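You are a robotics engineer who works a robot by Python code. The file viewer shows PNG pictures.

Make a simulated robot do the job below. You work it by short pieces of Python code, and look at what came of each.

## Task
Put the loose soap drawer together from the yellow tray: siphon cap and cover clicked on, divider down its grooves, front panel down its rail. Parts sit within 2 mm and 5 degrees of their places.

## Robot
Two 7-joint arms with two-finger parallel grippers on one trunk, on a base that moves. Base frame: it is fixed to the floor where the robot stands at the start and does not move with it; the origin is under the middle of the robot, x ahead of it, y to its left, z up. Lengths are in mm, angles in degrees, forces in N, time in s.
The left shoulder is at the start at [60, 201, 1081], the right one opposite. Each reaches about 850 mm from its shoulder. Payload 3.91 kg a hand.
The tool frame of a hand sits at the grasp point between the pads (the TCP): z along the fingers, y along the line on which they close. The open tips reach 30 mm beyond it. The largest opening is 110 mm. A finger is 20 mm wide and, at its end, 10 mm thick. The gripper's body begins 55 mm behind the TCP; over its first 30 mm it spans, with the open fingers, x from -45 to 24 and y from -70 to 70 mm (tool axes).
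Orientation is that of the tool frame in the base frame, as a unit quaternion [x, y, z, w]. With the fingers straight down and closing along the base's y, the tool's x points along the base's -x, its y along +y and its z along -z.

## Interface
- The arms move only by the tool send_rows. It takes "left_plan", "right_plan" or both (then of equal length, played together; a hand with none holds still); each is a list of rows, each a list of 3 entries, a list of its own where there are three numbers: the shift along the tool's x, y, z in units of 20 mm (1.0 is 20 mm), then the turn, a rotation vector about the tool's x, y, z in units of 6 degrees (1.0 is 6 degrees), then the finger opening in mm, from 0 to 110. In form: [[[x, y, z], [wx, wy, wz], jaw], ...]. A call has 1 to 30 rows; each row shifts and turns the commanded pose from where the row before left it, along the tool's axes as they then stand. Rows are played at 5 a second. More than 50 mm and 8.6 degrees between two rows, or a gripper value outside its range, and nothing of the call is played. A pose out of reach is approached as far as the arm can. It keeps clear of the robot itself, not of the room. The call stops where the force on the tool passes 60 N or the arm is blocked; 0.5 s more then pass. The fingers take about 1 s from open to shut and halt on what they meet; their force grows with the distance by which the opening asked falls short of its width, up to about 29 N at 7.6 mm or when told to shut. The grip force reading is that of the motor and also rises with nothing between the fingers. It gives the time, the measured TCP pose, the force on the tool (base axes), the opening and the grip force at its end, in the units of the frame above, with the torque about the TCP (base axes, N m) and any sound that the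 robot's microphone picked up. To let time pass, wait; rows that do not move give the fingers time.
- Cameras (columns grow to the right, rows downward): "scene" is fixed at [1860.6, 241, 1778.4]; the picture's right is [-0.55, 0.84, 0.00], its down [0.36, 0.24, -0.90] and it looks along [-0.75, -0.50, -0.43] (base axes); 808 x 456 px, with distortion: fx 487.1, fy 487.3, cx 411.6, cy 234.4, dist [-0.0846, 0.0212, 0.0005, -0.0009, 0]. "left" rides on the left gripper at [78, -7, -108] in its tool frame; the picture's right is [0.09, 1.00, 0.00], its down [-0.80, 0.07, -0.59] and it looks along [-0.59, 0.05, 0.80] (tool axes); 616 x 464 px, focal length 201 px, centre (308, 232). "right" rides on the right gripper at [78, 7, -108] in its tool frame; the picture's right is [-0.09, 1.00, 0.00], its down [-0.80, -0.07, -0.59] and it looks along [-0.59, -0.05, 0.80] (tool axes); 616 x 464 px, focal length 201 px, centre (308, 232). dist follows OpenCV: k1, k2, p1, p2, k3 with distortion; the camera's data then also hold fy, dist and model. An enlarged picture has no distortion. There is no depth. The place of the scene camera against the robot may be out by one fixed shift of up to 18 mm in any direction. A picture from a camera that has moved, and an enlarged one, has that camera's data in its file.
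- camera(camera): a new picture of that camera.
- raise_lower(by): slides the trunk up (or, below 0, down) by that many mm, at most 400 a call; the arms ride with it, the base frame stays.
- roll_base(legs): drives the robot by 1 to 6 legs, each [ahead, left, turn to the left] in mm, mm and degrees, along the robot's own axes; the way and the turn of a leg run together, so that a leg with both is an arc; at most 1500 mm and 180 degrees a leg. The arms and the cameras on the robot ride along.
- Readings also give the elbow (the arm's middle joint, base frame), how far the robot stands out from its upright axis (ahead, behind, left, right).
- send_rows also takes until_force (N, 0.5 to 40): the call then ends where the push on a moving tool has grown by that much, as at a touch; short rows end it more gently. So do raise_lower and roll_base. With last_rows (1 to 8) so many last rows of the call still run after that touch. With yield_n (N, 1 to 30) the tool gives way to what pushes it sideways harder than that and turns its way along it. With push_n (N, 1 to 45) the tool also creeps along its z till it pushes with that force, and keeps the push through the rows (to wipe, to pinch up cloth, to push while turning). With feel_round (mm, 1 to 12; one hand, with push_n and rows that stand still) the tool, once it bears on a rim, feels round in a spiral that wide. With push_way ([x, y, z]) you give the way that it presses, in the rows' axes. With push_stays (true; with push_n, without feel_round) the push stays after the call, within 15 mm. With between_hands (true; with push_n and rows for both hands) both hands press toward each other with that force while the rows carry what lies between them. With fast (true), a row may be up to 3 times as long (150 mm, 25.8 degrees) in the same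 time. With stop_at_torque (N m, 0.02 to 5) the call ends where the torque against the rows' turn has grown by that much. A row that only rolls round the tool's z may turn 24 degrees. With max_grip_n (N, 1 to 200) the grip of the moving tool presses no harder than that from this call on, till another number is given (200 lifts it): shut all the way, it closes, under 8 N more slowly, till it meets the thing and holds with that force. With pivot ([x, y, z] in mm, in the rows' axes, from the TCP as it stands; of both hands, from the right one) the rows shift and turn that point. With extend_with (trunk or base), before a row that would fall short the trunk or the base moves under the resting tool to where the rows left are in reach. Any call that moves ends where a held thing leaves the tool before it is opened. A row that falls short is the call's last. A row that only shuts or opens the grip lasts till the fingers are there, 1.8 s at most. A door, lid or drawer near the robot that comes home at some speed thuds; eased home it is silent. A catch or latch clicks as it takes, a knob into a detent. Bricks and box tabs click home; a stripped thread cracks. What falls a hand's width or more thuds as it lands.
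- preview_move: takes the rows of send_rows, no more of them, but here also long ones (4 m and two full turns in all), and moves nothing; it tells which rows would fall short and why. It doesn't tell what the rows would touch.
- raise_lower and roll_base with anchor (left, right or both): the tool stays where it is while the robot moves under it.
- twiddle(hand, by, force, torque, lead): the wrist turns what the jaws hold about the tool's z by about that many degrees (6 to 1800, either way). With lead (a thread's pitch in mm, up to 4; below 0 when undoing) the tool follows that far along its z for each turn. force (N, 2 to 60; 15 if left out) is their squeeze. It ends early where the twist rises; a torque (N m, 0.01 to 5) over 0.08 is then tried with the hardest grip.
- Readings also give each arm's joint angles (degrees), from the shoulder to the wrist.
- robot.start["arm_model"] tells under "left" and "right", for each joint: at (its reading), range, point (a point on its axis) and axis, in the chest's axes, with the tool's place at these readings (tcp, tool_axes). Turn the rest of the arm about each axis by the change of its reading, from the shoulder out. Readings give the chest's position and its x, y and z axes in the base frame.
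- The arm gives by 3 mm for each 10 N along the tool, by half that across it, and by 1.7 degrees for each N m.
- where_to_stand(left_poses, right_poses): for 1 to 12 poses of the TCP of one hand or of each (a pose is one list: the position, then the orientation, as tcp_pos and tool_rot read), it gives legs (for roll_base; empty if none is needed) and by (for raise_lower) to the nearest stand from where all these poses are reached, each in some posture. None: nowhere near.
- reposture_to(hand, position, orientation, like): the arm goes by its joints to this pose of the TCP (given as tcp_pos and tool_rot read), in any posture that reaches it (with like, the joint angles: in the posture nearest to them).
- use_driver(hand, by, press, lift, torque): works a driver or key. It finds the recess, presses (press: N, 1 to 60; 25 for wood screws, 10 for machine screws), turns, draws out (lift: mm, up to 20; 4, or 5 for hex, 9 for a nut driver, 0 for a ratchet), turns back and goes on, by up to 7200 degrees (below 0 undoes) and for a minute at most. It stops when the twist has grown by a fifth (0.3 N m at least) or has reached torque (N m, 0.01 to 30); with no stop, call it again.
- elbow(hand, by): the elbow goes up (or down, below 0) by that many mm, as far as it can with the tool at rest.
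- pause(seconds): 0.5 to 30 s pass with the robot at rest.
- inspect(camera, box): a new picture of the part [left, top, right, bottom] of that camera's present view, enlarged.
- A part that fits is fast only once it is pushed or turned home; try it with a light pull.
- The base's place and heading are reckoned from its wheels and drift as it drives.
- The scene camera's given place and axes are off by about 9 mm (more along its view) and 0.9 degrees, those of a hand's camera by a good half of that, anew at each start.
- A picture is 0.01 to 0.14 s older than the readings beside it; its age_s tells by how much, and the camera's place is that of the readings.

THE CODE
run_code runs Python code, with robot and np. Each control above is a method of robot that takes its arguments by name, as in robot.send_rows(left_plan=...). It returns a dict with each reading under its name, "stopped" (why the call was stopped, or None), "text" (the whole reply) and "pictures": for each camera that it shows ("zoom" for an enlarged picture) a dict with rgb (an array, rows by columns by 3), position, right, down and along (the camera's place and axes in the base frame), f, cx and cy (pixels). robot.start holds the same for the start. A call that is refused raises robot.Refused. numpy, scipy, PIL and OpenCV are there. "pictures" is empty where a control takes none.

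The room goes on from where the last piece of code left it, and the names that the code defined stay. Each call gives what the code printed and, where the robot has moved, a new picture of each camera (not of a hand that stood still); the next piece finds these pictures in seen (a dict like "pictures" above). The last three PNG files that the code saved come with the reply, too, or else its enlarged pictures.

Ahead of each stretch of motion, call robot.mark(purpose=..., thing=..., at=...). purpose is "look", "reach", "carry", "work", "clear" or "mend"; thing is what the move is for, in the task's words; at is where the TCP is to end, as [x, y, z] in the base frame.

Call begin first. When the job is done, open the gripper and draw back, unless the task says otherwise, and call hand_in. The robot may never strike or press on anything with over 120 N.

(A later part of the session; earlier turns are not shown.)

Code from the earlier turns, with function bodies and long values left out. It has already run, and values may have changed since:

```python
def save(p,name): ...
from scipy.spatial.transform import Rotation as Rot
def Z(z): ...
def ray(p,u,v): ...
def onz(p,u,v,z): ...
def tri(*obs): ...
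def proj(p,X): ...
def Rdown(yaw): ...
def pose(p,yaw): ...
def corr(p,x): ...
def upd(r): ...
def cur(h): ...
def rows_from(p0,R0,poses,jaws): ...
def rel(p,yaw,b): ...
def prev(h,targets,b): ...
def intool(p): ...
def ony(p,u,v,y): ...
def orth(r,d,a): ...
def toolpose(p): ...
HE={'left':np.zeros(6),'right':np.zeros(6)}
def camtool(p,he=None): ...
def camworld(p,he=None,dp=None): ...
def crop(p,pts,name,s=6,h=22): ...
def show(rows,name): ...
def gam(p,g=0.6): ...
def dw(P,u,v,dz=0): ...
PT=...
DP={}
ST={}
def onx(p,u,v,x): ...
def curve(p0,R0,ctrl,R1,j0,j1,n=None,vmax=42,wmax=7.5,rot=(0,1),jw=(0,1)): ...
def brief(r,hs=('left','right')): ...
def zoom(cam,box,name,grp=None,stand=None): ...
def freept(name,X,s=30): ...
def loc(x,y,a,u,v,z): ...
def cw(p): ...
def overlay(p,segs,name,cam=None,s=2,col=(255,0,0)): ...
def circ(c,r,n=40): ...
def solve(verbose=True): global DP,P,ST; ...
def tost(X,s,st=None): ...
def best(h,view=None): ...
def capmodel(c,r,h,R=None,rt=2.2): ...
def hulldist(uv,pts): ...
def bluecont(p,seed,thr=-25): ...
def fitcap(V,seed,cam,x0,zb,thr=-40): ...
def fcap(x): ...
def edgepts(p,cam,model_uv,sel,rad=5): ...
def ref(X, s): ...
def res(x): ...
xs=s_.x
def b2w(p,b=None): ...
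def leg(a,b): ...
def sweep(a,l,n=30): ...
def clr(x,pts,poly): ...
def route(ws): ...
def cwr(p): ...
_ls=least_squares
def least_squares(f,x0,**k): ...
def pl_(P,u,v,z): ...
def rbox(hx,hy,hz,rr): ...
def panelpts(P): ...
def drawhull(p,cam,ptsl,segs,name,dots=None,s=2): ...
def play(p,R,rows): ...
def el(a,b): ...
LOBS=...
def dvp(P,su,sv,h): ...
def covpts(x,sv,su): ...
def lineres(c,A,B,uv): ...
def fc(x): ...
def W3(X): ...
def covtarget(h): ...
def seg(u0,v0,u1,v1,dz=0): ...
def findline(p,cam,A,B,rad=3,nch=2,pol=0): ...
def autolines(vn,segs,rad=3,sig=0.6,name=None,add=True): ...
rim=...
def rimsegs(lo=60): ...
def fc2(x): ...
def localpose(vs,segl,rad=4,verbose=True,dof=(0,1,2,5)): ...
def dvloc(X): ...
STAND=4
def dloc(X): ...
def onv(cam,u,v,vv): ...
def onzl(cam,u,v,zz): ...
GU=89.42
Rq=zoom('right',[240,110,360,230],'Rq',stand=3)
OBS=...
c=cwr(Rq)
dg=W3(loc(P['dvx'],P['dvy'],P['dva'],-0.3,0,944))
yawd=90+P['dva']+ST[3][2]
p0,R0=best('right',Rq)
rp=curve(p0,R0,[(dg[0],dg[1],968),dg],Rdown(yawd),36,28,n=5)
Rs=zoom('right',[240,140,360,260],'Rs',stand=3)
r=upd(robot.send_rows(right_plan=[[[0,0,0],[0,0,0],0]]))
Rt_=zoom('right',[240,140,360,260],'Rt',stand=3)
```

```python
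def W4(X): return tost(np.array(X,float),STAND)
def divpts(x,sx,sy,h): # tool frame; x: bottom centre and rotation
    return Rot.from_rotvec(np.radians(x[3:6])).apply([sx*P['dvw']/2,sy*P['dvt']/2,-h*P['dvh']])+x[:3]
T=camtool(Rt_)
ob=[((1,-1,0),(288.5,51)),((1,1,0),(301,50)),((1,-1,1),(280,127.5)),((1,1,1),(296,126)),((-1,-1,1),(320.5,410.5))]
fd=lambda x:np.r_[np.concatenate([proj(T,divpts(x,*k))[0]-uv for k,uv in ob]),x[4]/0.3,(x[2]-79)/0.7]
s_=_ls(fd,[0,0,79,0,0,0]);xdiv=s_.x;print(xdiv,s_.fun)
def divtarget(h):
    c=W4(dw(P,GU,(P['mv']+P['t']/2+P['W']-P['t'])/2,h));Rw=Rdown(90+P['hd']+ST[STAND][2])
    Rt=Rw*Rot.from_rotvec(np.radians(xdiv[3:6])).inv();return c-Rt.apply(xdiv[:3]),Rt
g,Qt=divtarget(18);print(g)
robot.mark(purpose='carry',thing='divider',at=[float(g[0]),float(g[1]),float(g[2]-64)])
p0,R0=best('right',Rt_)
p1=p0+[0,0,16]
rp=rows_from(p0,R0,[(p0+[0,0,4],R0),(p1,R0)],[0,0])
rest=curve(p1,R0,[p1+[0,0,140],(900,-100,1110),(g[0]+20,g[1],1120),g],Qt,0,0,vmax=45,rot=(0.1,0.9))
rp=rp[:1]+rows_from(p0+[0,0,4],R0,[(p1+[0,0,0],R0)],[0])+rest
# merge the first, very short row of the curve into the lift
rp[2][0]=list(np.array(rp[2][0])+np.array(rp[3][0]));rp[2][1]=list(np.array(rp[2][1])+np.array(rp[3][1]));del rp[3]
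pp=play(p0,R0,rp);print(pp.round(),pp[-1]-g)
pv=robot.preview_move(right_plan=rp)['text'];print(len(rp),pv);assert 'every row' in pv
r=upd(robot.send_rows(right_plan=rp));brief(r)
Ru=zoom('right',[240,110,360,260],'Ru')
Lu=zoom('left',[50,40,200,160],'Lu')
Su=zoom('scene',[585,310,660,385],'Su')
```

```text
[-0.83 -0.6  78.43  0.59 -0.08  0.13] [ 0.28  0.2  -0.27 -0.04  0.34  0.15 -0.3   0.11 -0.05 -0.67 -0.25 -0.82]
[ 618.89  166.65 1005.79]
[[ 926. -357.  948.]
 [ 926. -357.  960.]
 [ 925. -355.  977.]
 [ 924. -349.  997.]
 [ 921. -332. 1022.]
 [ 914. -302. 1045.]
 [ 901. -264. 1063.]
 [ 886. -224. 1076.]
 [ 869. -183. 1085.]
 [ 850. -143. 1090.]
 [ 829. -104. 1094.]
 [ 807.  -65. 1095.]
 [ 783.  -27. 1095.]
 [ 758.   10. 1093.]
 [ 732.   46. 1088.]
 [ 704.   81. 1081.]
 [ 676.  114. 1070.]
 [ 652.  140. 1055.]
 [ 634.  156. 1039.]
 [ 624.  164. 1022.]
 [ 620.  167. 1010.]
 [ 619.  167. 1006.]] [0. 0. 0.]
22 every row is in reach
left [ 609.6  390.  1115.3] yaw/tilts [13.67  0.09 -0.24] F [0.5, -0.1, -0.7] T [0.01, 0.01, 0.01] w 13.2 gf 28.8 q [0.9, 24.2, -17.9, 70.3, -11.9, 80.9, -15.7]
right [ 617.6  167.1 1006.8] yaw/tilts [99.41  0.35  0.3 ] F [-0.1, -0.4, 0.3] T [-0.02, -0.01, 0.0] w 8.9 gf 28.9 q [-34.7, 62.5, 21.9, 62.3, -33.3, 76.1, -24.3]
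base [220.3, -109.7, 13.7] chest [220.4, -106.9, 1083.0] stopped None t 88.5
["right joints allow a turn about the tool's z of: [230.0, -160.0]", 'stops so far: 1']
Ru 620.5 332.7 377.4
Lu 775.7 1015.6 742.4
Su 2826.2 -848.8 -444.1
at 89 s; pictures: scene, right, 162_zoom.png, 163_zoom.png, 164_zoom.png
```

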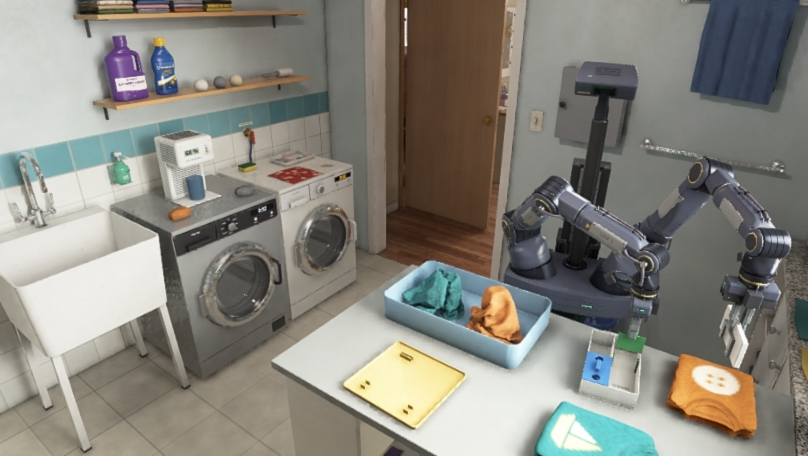

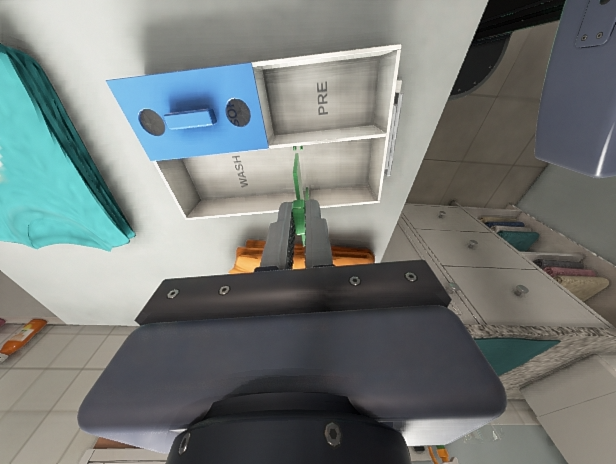

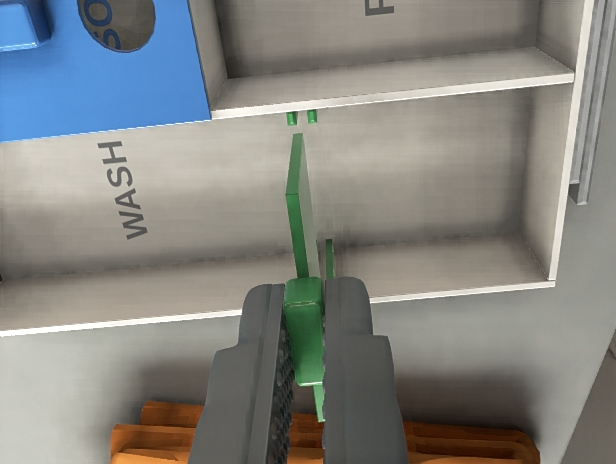

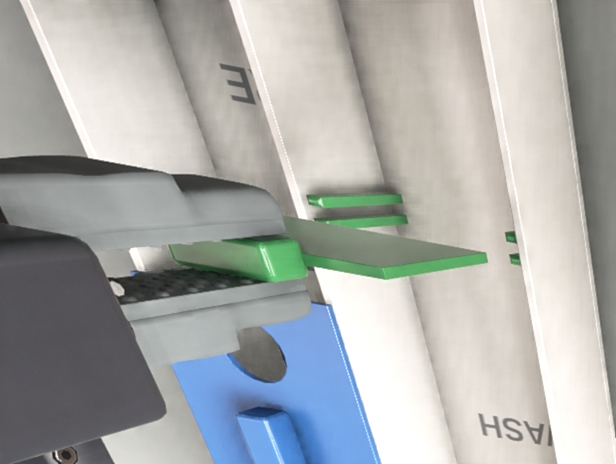

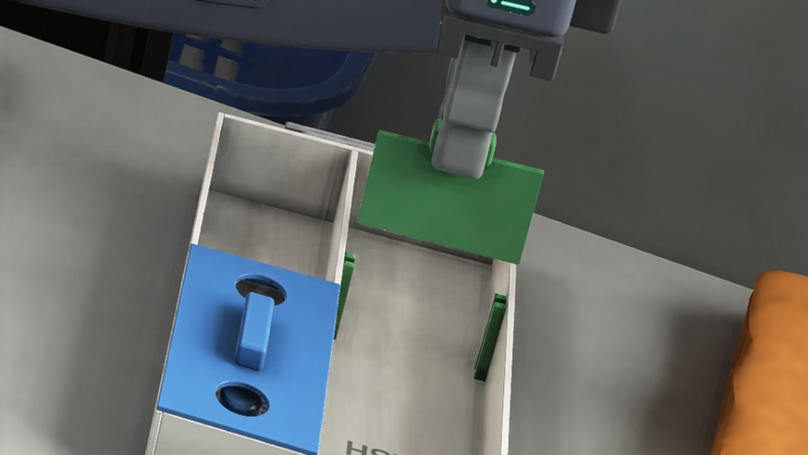

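```python
Ru2=zoom('right',[95,30,420,230],'Ru2')
Ru3=zoom('right',[262,130,337,200],'Ru3')
Ru4=zoom('right',[340,35,430,215],'Ru4')
n0=len(LOBS)
OBS+=[('Ru',555,286,'c01',1.5),('Ru',573,76,'mid0',1.5)]
sol=solve(False)
drawhull(Ru2,cwr(Ru2),[],[f(P) for f in rim],'a.png')
def ribs():
    o=[]
    for u0,u1 in((GU-4.9,GU-1.9),(GU+1.9,GU+4.9)):
        for v0,v1 in((P['mv']+1.5,P['mv']+6.5),(P['W']-3,P['W']-8)):
            o.append([dw(P,u,v,-2.5) for u,v in((u0,v0),(u0,v1),(u1,v1),(u1,v0),(u0,v0))])
    return o
drawhull(Ru3,cwr(Ru3),[],[seg(60,'mv-t/2',120,'mv-t/2')(P),seg(60,'mv+t/2',120,'mv+t/2')(P)]+ribs(),'b.png');print(DP['Ru'],ST[4])
```

```text
Ru2 380.2 403.7 425.3
Ru3 1329.7 364.3 676.1
Ru4 517.1 109.5 507.8
[ 0.17 -0.01 -0.06 -0.   -0.   -0.  ] [-22.5  -23.35   1.08]
at 89 s; pictures: a.png, b.png
```

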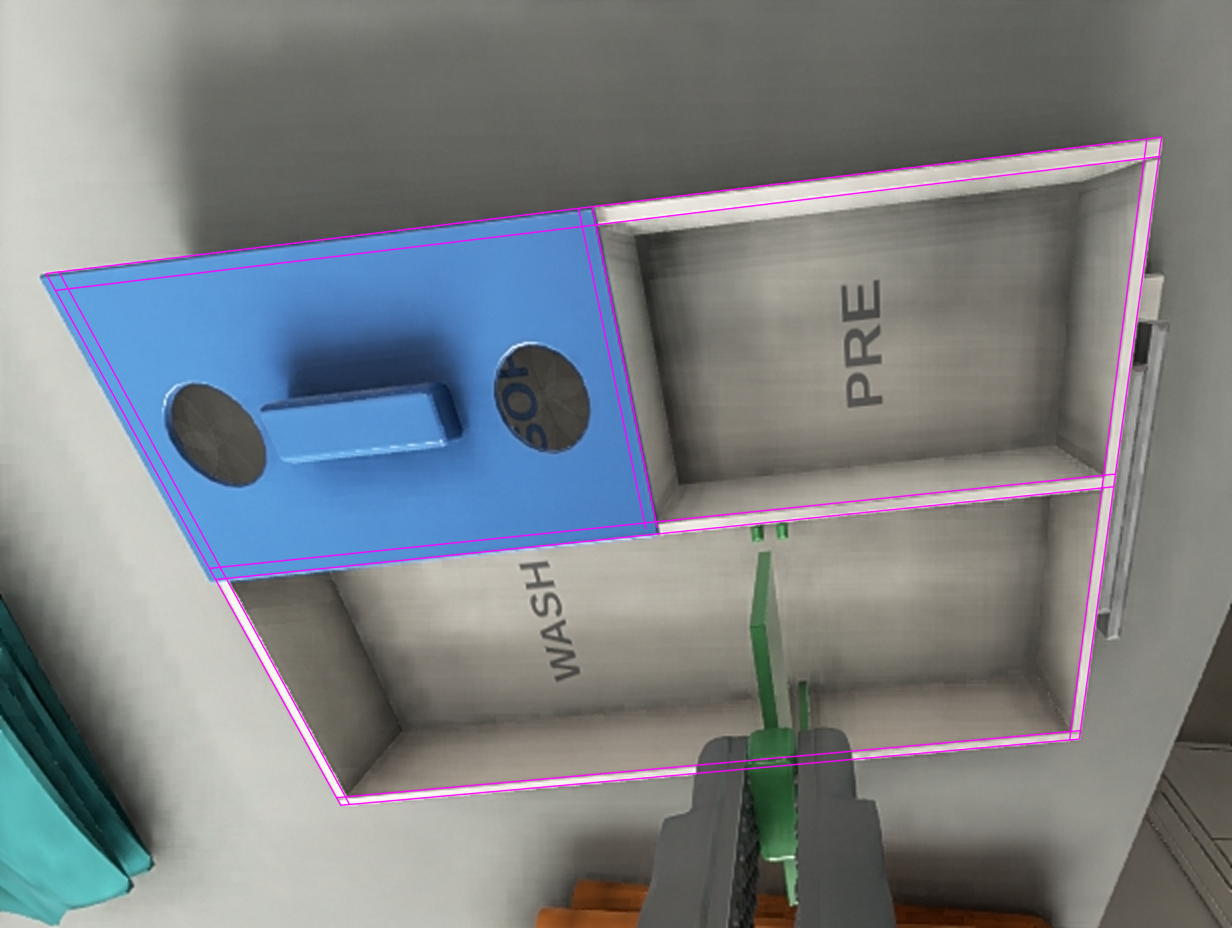

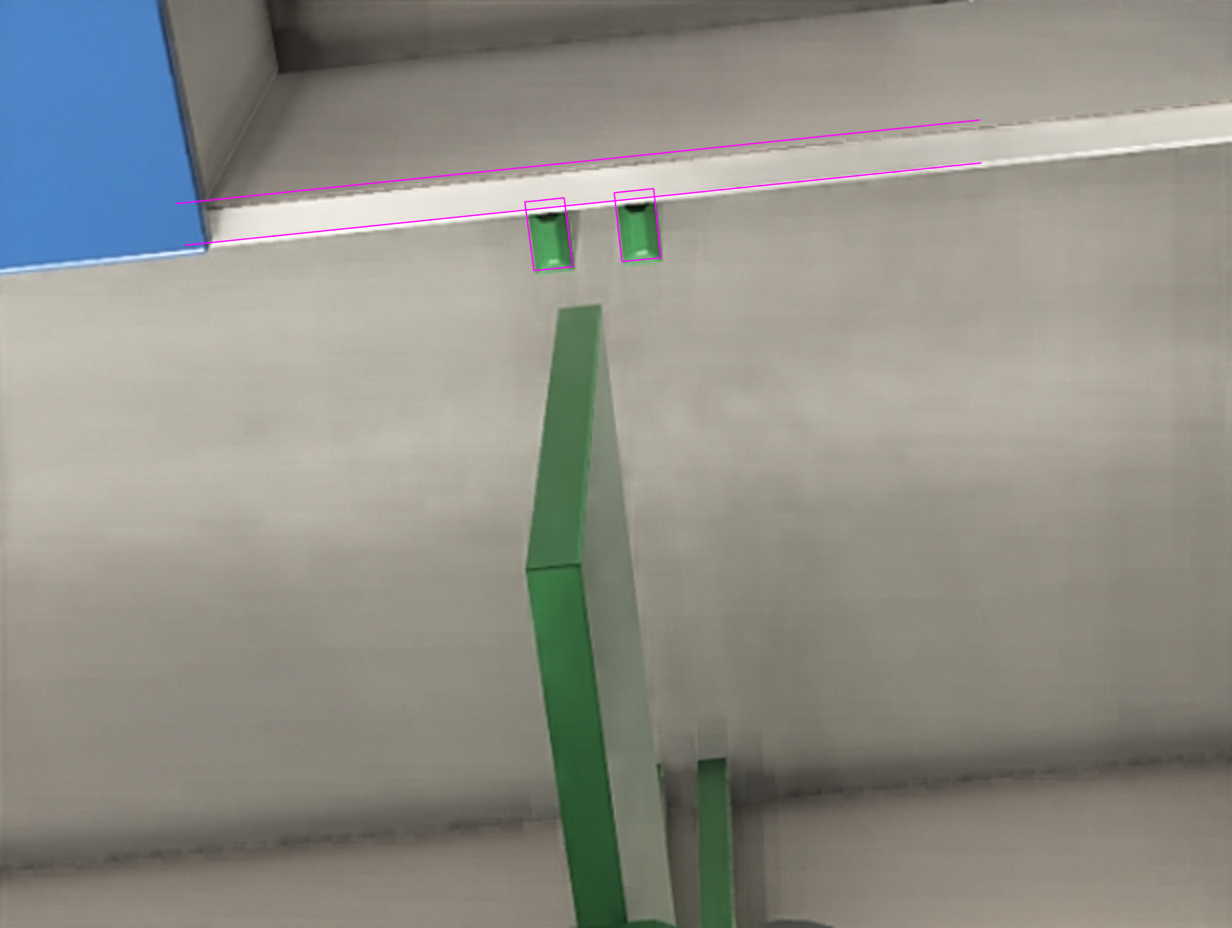

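```python
autolines('Ru3',[seg(98,'mv+t/2',115,'mv+t/2'),seg(40,'mv+t/2',80,'mv+t/2')],rad=5)
autolines('Ru2',[seg(5,0,112,0),seg(5,'W',65,'W'),seg(125,'W',235,'W'),seg('Lg',72,'Lg',135),seg(0,3,0,22),seg('t',72,'t',132)],rad=2)
autolines('Lu',[seg(50,'W-t',80,'W-t'),seg(100,'W-t',150,'W-t')],rad=3)
PT['ribfn0']=lambda P:dw(P,GU-4.9,P['mv']+6.3,-P['H']+3);PT['ribfn1']=lambda P:dw(P,GU+4.9,P['mv']+6.3,-P['H']+3)
OBS+=[('Lu',401,193,'ribfn0',1.5),('Lu',408,223,'ribfn1',1.5),('Lu',331,305,'covn1',2)]
sol=solve(False);print(DP['Ru'],DP['Lu'],ST[4],HE)
# scene camera, registered on the drawer
def regscene(V,segs,rad=6):
    x=np.zeros(3);base=corr(V,xs)
    def cam(x): q=dict(base);q['position']=base['position']+x;return q
    for it in range(3):
        ob=[]
        for fn in segs:
            A,B=fn(P);ob+=[(A,B,q) for q,k,g in findline(V,cam(x),A,B,rad if it==0 else 2.5)]
        s=_ls(lambda x:np.r_[[lineres(cam(x),A,B,q)[0] for A,B,q in ob],x/10],x,loss='soft_l1',f_scale=0.4);x=s.x
    print('scene shift',x,np.round(s.fun[:-3],1));return cam(x)
ssegs=[seg(5,0,112,0),seg(100,'W',200,'W'),seg(0,3,0,25),seg('cu-t/2',3,'cu-t/2',62,2.3),seg(125,0.2,235,0.2,2.3),seg(125,'mv+t/2-0.2',235,'mv+t/2-0.2',2.3)]
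cS=regscene(Su,ssegs)
def dvd(x,sv,su,h): # divider in the drawer's frame; x: offsets of its bottom centre and small turns
    q=Rot.from_rotvec(np.radians(x[3:6])).apply([su*P['dvt']/2,sv*P['dvw']/2,h*P['dvh']])+x[:3]
    return dw(P,GU+q[0],(P['mv']+P['t']/2+P['W']-P['t'])/2+q[1],q[2])
cR,cL=cwr(Ru3),cwr(Lu);cR0=cwr(Ru)
ob=[(cR,(-1,1,0),(279,154.3),.6),(cR,(-1,-1,0),(300.3,152.3),.6),(cR,(-1,1,1),(263.3,285),.6),(cR,(-1,-1,1),(290,282.3),.6),(cR0,(1,1,1),(318,421),1.2),
(cL,(1,1,0),(487,262),1),(cL,(1,-1,0),(485.5,253),1),(cL,(1,1,1),(386,279),1),(cL,(1,-1,1),(383,268),1),
(cS,(-1,1,0),(358.5,223),1),(cS,(1,1,0),(520.5,263.5),1),(cS,(-1,-1,1),(379,130.5),1),(cS,(1,-1,1),(543.5,169),1)]
def fitdiv(ob,h0):
    s=_ls(lambda x:np.concatenate([(proj(c,dvd(x,*k))[0]-uv)/sg for c,k,uv,sg in ob]),[0,0,h0,0,0,0]);print(s.x,np.round(s.fun,1));return s.x
xd=fitdiv(ob,18);fitdiv(ob[:9],18);fitdiv(ob[:5]+ob[9:],18)
edges=lambda x:[[dvd(x,sv,su,h) for sv,h in((-1,0),(1,0),(1,1),(-1,1),(-1,0))] for su in(-1,1)]
drawhull(Su,cS,[],edges(xd)+[f(P) for f in rim[:6]]+ribs(),'a.png');drawhull(Lu,cL,[],edges(xd)+[f(P) for f in rim[:6]]+ribs(),'b.png')
```

```text
Ru3 0 [(np.float64(2.6), 57), (np.float64(2.8), 56)]; Ru3 1 [(np.float64(2.6), 65), (np.float64(2.6), 52)]; 
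Ru2 0 [(np.float64(0.8), 79), (np.float64(1.0), 98)]; Ru2 1 [(np.float64(0.8), 76), (np.float64(0.8), 85)]; Ru2 2 [(np.float64(0.8), 80), (np.float64(0.8), 54)]; Ru2 3 [(np.float64(0.8), 44), (np.float64(0.8), 41)]; Ru2 4 [(np.float64(0.8), 73), (np.float64(0.8), 100)]; Ru2 5 [(np.float64(1.0), 45), (np.float64(0.8), 55)]; 
Lu 0 [(np.float64(2.6), 40), (np.float64(2.6), 36)]; Lu 1 [(np.float64(2.4), 50), (np.float64(2.0), 62)]; 
[ 0.2  -0.11 -0.1  -0.   -0.01 -0.02] [ 0.61 -0.21  0.2  -0.   -0.02  0.03] [-22.92 -23.19   1.1 ] {'left': array([ 3.21, -0.8 , -9.35,  0.11, -0.14, -0.04]), 'right': array([ 6.42,  5.79, -5.49, -0.63, -0.18,  0.44])}
scene shift [-0.66 -0.5  -2.82] [ 1.1  0.3  0.4 -0.  -0.3 -0.2  0.3  0.1 -1.7 -2.3  0.7 -1.1]
[ 0.63  0.95 20.24  0.6  -0.09  0.28] [ 0.7  0.6 -0.6  0.3  0.1 -0.2 -0.4 -0.3  0.8  0.6  1.9  0.6  1.3 -0.4  0.8  0.4  0.6 -0.4 -2.3 -1.5 -2.6 -0.7 -1.2 -2.6 -1.1 -1.1]
[ 0.62  0.8  20.55  0.55 -0.1   0.24] [ 0.7 -0.1 -0.5 -0.4  0.1  0.1 -0.2  0.   0.7  0.9  1.   0.7  0.4 -0.3 -0.2  0.5 -0.4 -0.3]
[ 0.68  1.15 19.51  0.53 -0.08  0.26] [ 0.8  0.8 -0.6  0.5  0.3 -0.  -0.4 -0.1  0.7 -0.3 -2.1 -0.1 -2.5  0.9 -0.9 -1.1 -0.9  0.6]
at 89 s; pictures: a.png, b.png
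```

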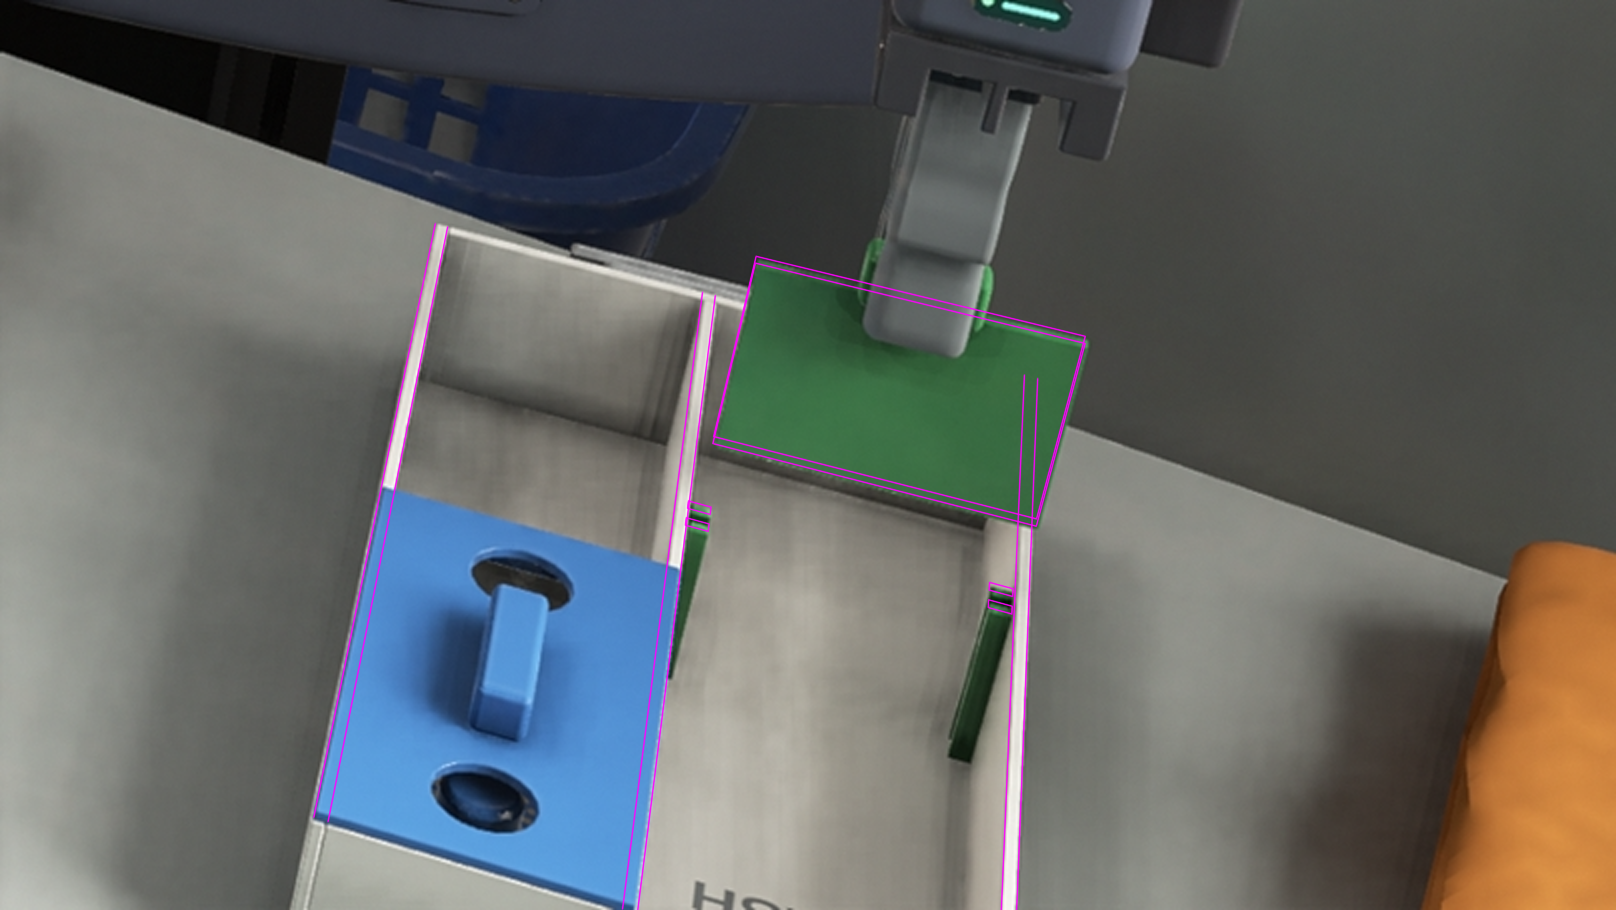

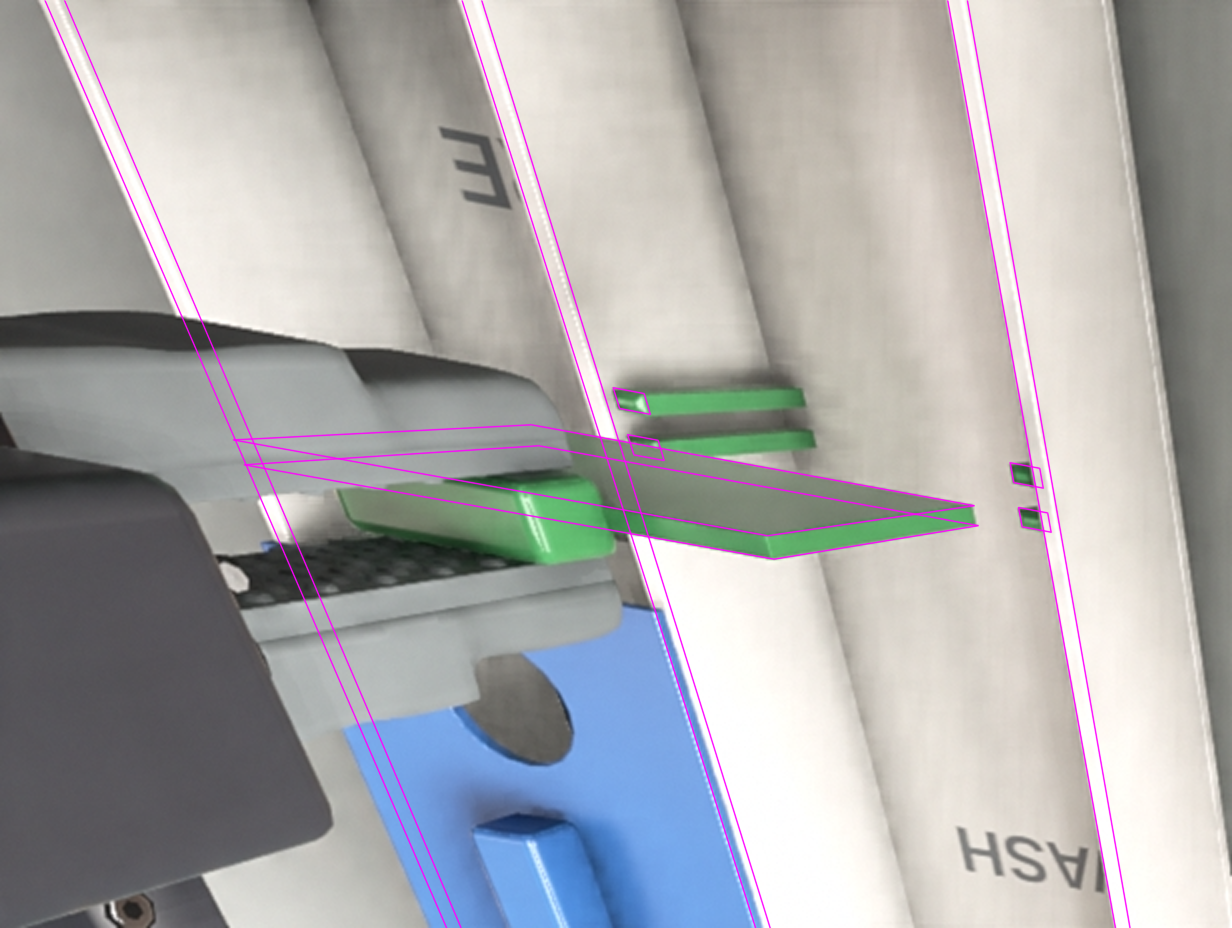

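```python
xd=np.array([0.63,0.9,20.3,0.57,-0.09,0.27])
tu,Qu=best('right',Ru)
Rdw=Rot.from_euler('z',P['hd']+ST[4][2],degrees=True)
cworld=W4(dvd(xd,0,0,0));Rworld=Rdw*Rot.from_rotvec(np.radians(xd[3:]))*Rdown(90)
xdiv=np.r_[Qu.inv().apply(cworld-tu),np.degrees((Qu.inv()*Rworld).as_rotvec())];print(xdiv)
g,Qt=divtarget(2.5);print(g-tu,np.degrees((Qt*Qu.inv()).as_rotvec()))
rp=curve(tu,Qu,[(g[0],g[1],g[2]+9),g],Qt,0,0,n=3)
r=upd(robot.send_rows(right_plan=rp,until_force=3));brief(r,['right'])
Rv2=zoom('right',[95,30,420,240],'Rv2')
Rv3=zoom('right',[262,130,337,200],'Rv3')
Lv=zoom('left',[110,70,200,135],'Lv')
Sv=zoom('scene',[585,310,660,385],'Sv')
localpose([Rv3,Rv2],[[seg(98,'mv+t/2',112,'mv+t/2'),seg(50,'mv+t/2',80,'mv+t/2')],[seg(5,0,112,0),seg(5,'W',65,'W'),seg(125,'W',235,'W'),seg('Lg',72,'Lg',135),seg(0,3,0,22),seg('t',72,'t',132)]],rad=4) if False else None
def localpose(vs,segl,rad=4,verbose=True):
    grp=vs[0]['grp'];DP.setdefault(grp,np.zeros(6));s_=vs[0]['stand']
    for it in range(2):
        ob=[]
        for V,segs in zip(vs,segl):
            cam=cwr(V)
            for fn in segs:
                A,B=fn(P);ob+=[(V,tost(A,s_),tost(B,s_),q) for q,k,g in findline(V,cam,A,B,max(2.5,rad*V['f']/700) if it==0 else 2)]
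        def f(dp): return np.r_[[lineres(camworld(V,None,dp),A,B,q)[0]/0.5 for V,A,B,q in ob],dp/[.8,.8,.8,.08,.08,.1]]
        s=_ls(f,DP[grp],loss='soft_l1');DP[grp]=s.x
    if verbose: print(grp,s.x,np.round(s.fun[:-6]*0.5,1))
localpose([Rv3,Rv2],[[seg(98,'mv+t/2',112,'mv+t/2'),seg(50,'mv+t/2',80,'mv+t/2')],[seg(5,0,112,0),seg(5,'W',65,'W'),seg(125,'W',235,'W'),seg('Lg',72,'Lg',135),seg(0,3,0,22),seg('t',72,'t',132)]],rad=4)
tv,Qv=best('right',Rv3);print('to go',Rdw.inv().apply(g-tv),np.degrees((Qt*Qv.inv()).as_rotvec()))
def divnow(t,Q):
    c=ref(t+Q.apply(xdiv[:3]),STAND);Rl=Rdw.inv()*Q*Rot.from_rotvec(np.radians(xdiv[3:]))*Rdown(90).inv()
    return np.r_[dloc(c)-[GU,(P['mv']+P['t']/2+P['W']-P['t'])/2,0],np.degrees(Rl.as_rotvec())]
xn=divnow(tv,Qv);print(xn)
drawhull(Rv3,cwr(Rv3),[],edges(xn)+[seg(60,'mv+t/2',120,'mv+t/2')(P)]+ribs(),'a.png');drawhull(Lv,cwr(Lv),[],edges(xn)+[f(P) for f in rim[:6]]+ribs(),'b.png');save(Sv,'c.png')
```

```text
[-0.67 -0.26 77.68  0.38 -0.23 -0.13]
[ -0.48  -0.21 -17.79] [-0.58 -0.   -0.27]
right [616.8 166.8 990.9] yaw/tilts [99.41  0.52 -0.61] F [0.3, 0.0, -1.1] T [-0.03, -0.02, 0.03] w 8.9 gf 28.7 q [-34.5, 63.8, 21.3, 63.2, -33.7, 74.7, -24.0]
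base [220.3, -109.7, 13.7] chest [220.4, -106.9, 1083.0] stopped None t 89.7
["right joints allow a turn about the tool's z of: [240.0, -160.0]", 'stops so far: 1']
Rv2 380.2 403.7 415.9
Rv3 1329.7 364.3 676.1
Lv 1373.1 1355.2 1118.4
Sv 2826.2 -848.8 -444.1
Rv [ 0.68 -0.14 -1.27  0.   -0.03 -0.01] [ 0.   0.   0.2 -0.2 -0.2 -0.1  0.2  0.2 -0.   0.   0.1  0.1 -0.  -0.   0.   0. ]
to go [ 0.52  0.67 -0.66] [ 0.26 -0.18 -0.29]
[-0.82 -0.98  3.16 -0.23  0.21  0.29]
at 90 s; pictures: scene, right, a.png, b.png, c.png
```

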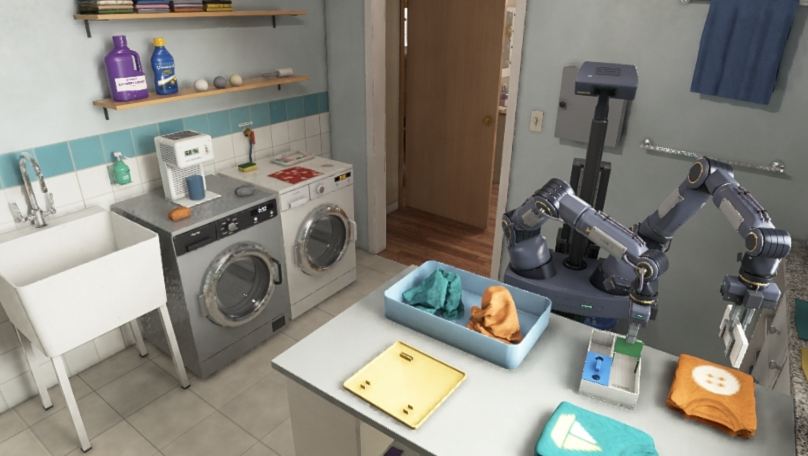

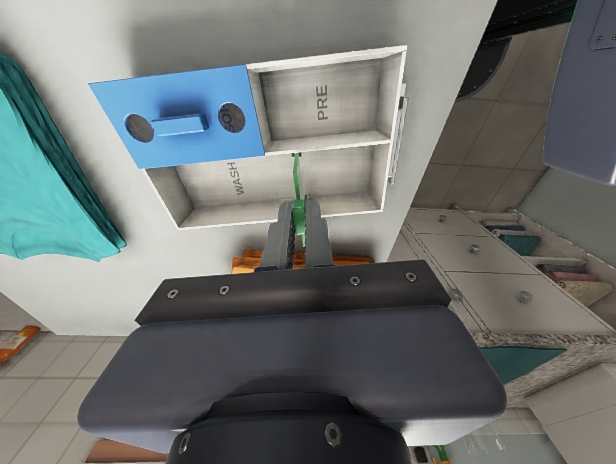

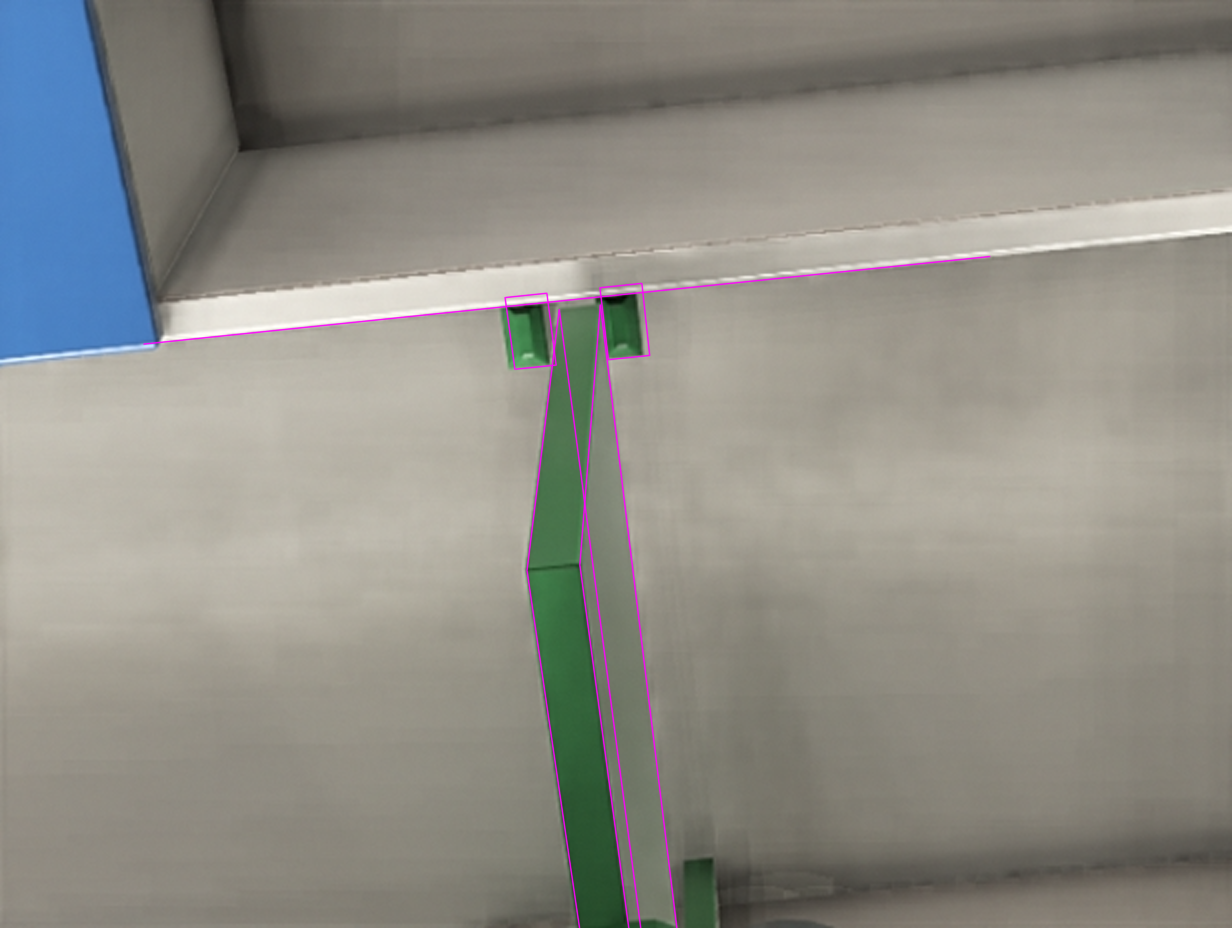

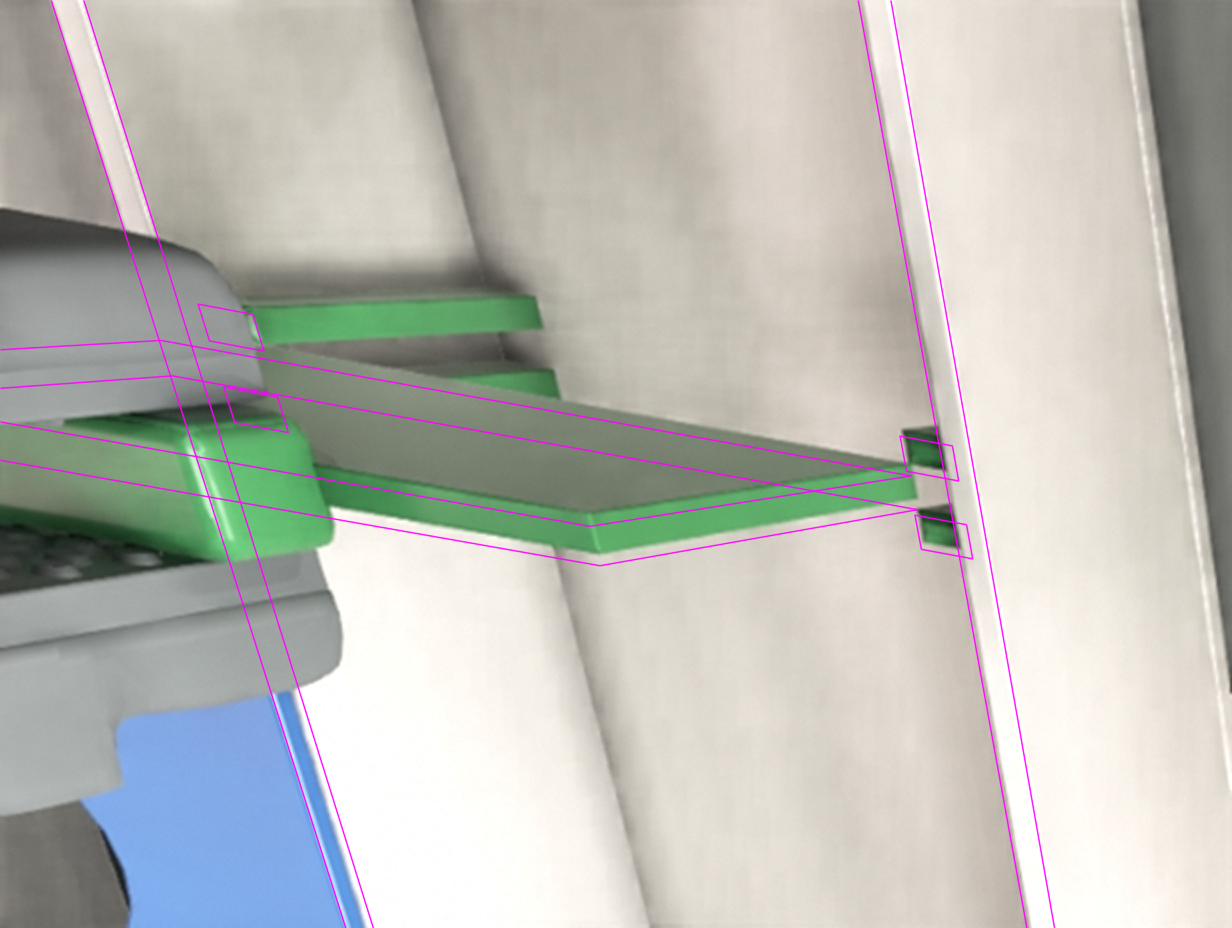

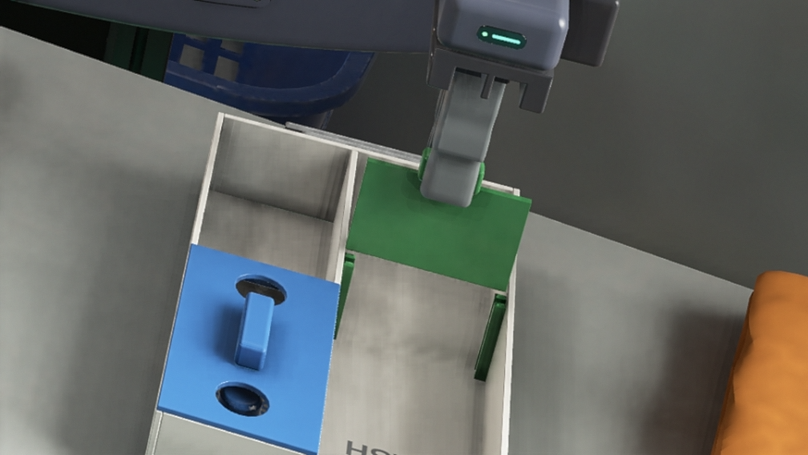

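```python
robot.mark(purpose='work',thing='divider',at=[float(g[0]),float(g[1]),float(g[2]-48.5)])
d=Rdw.apply([0.95,0.85,-1.6]);Q1=Rot.from_euler('z',-0.2,degrees=True)*Qv
r=upd(robot.send_rows(right_plan=rows_from(tv,Qv,[(tv+d,Q1)],[0]),until_force=3));brief(r,['right'])
Rw2=zoom('right',[95,30,420,240],'Rw2')
Rw3=zoom('right',[262,130,337,200],'Rw3')
Lw=zoom('left',[110,70,200,135],'Lw')
SG=[[seg(98,'mv+t/2',112,'mv+t/2'),seg(50,'mv+t/2',80,'mv+t/2')],[seg(5,0,112,0),seg(5,'W',65,'W'),seg(125,'W',235,'W'),seg('Lg',72,'Lg',135),seg(0,3,0,22),seg('t',72,'t',132)]]
localpose([Rw3,Rw2],SG,rad=4)
tw,Qw=best('right',Rw3);xn=divnow(tw,Qw);print(xn)
drawhull(Rw3,cwr(Rw3),[],[seg(60,'mv+t/2',120,'mv+t/2')(P)]+ribs(),'a.png');save(Lw,'b.png')
```

```text
right [616.2 167.9 988.2] yaw/tilts [98.76  0.61 -0.53] F [-0.5, -0.2, -0.6] T [0.0, -0.01, 0.01] w 8.9 gf 28.9 q [-34.6, 64.1, 21.1, 62.8, -33.6, 74.7, -23.6]
base [220.3, -109.7, 13.7] chest [220.4, -106.9, 1083.0] stopped None t 90.4
["right joints allow a turn about the tool's z of: [240.0, -160.0]", 'stops so far: 1']
Rw2 380.2 403.7 415.9
Rw3 1329.7 364.3 676.1
Lw 1373.1 1355.2 1118.4
Rw [ 1.45 -0.38 -0.18 -0.01 -0.05  0.03] [-0.  -0.1  0.4 -0.2 -0.  -0.   0.2  0.2 -0.  -0.   0.1  0.1 -0.1 -0.1  0.1  0.1]
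[-0.31 -0.28  1.54 -0.24  0.25 -0.26]
at 90 s; pictures: scene, a.png, b.png
```

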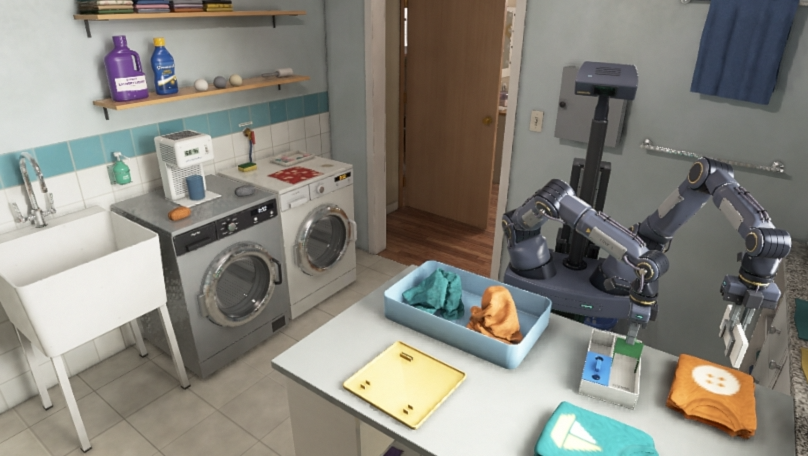

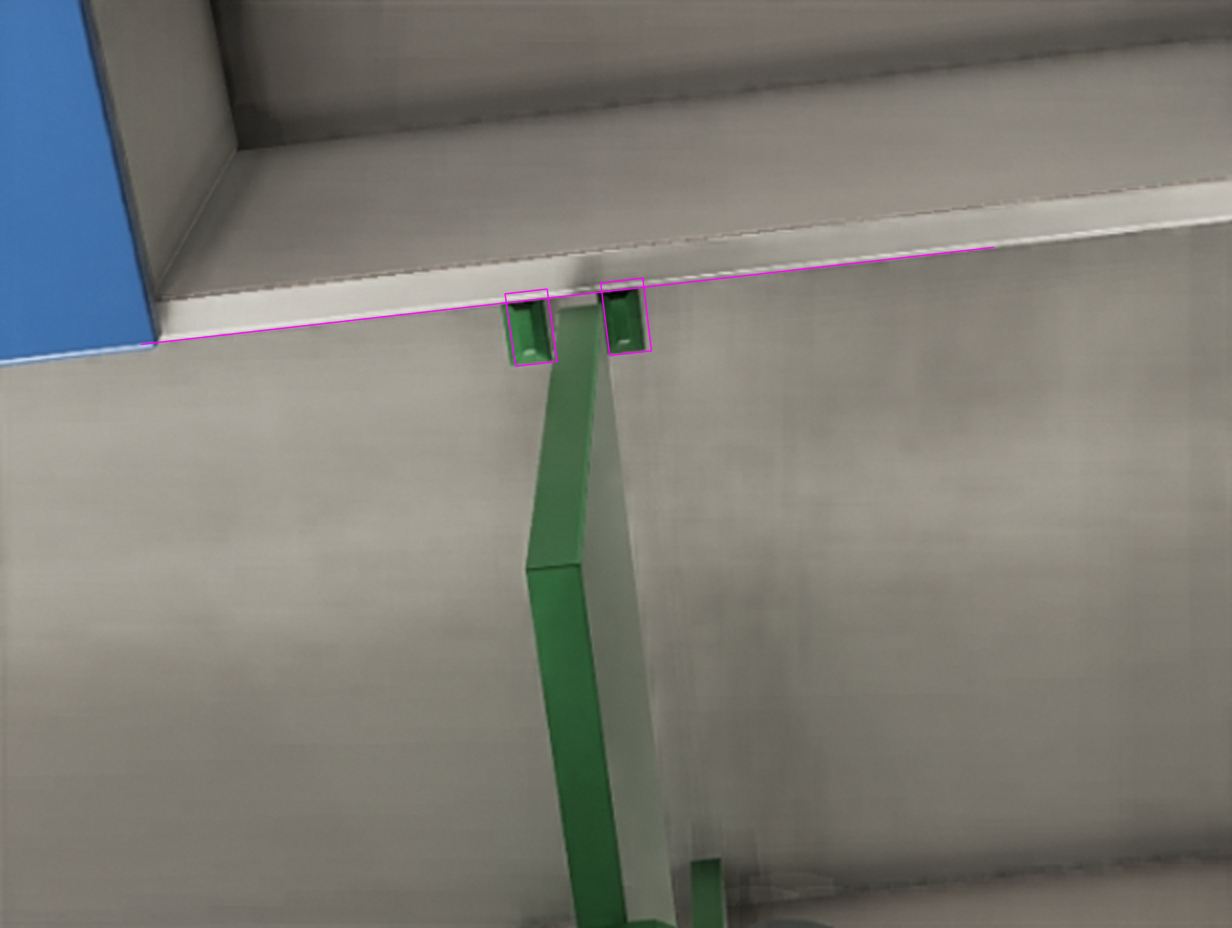

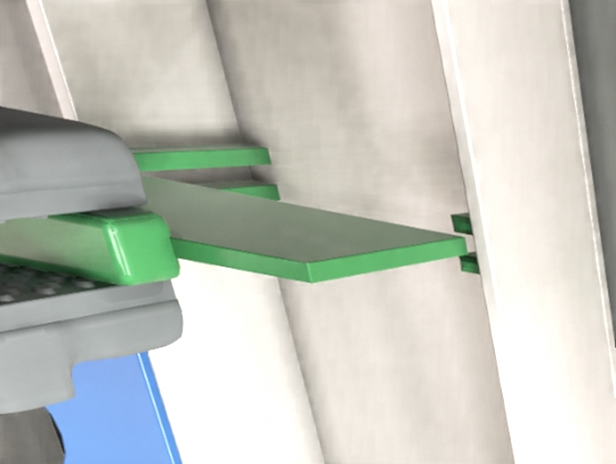

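```python
d=Rdw.apply([0.4,0.25,0])
zs=[1,3.5,7,12,17,22,27,32,37,42,46,49,52,54]
r=upd(robot.send_rows(right_plan=rows_from(tw,Qw,[(tw+d+[0,0,-z],Qw) for z in zs],[0]*len(zs)),until_force=7));brief(r,['right'])
Rx2=zoom('right',[20,30,460,280],'Rx2')
Rx3=zoom('right',[255,130,345,215],'Rx3')
Lx=zoom('left',[90,55,210,145],'Lx')
Sx=zoom('scene',[585,310,660,385],'Sx')
tx,Qx=best('right',Rx3);print(divnow(tx,Qx),-P['H']+3)
```

```text
right [618.  167.5 943.2] yaw/tilts [98.76  0.7  -0.46] F [0.5, 0.9, 1.2] T [0.05, 0.0, -0.02] w 8.9 gf 28.7 q [-33.6, 67.5, 19.6, 65.0, -34.8, 69.0, -22.9]
base [220.3, -109.7, 13.7] chest [220.4, -106.9, 1083.0] stopped stopped in row 14 (right hand): the force on the tool changed by as much as was asked; the commanded pose now lies on the row's line, as far along as the tool got t 93.7
["right joints allow a turn about the tool's z of: [240.0, -160.0]", 'stops so far: 1', "stopped in row 14 (right hand): the force on the tool changed by as much as was asked; the commanded pose now lies on the row's line, as far along as the tool got"]
Rx2 280.9 403.2 324.8
Rx3 1095.1 351.7 556.8
Lx 1029.8 1119.1 909.6
Sx 2826.2 -848.8 -444.1
[  0.01   0.12 -43.79  -0.15   0.34  -0.31] -45.78432876223598
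at 94 s; pictures: scene, right, 182_zoom.png, 183_zoom.png, 184_zoom.png
```

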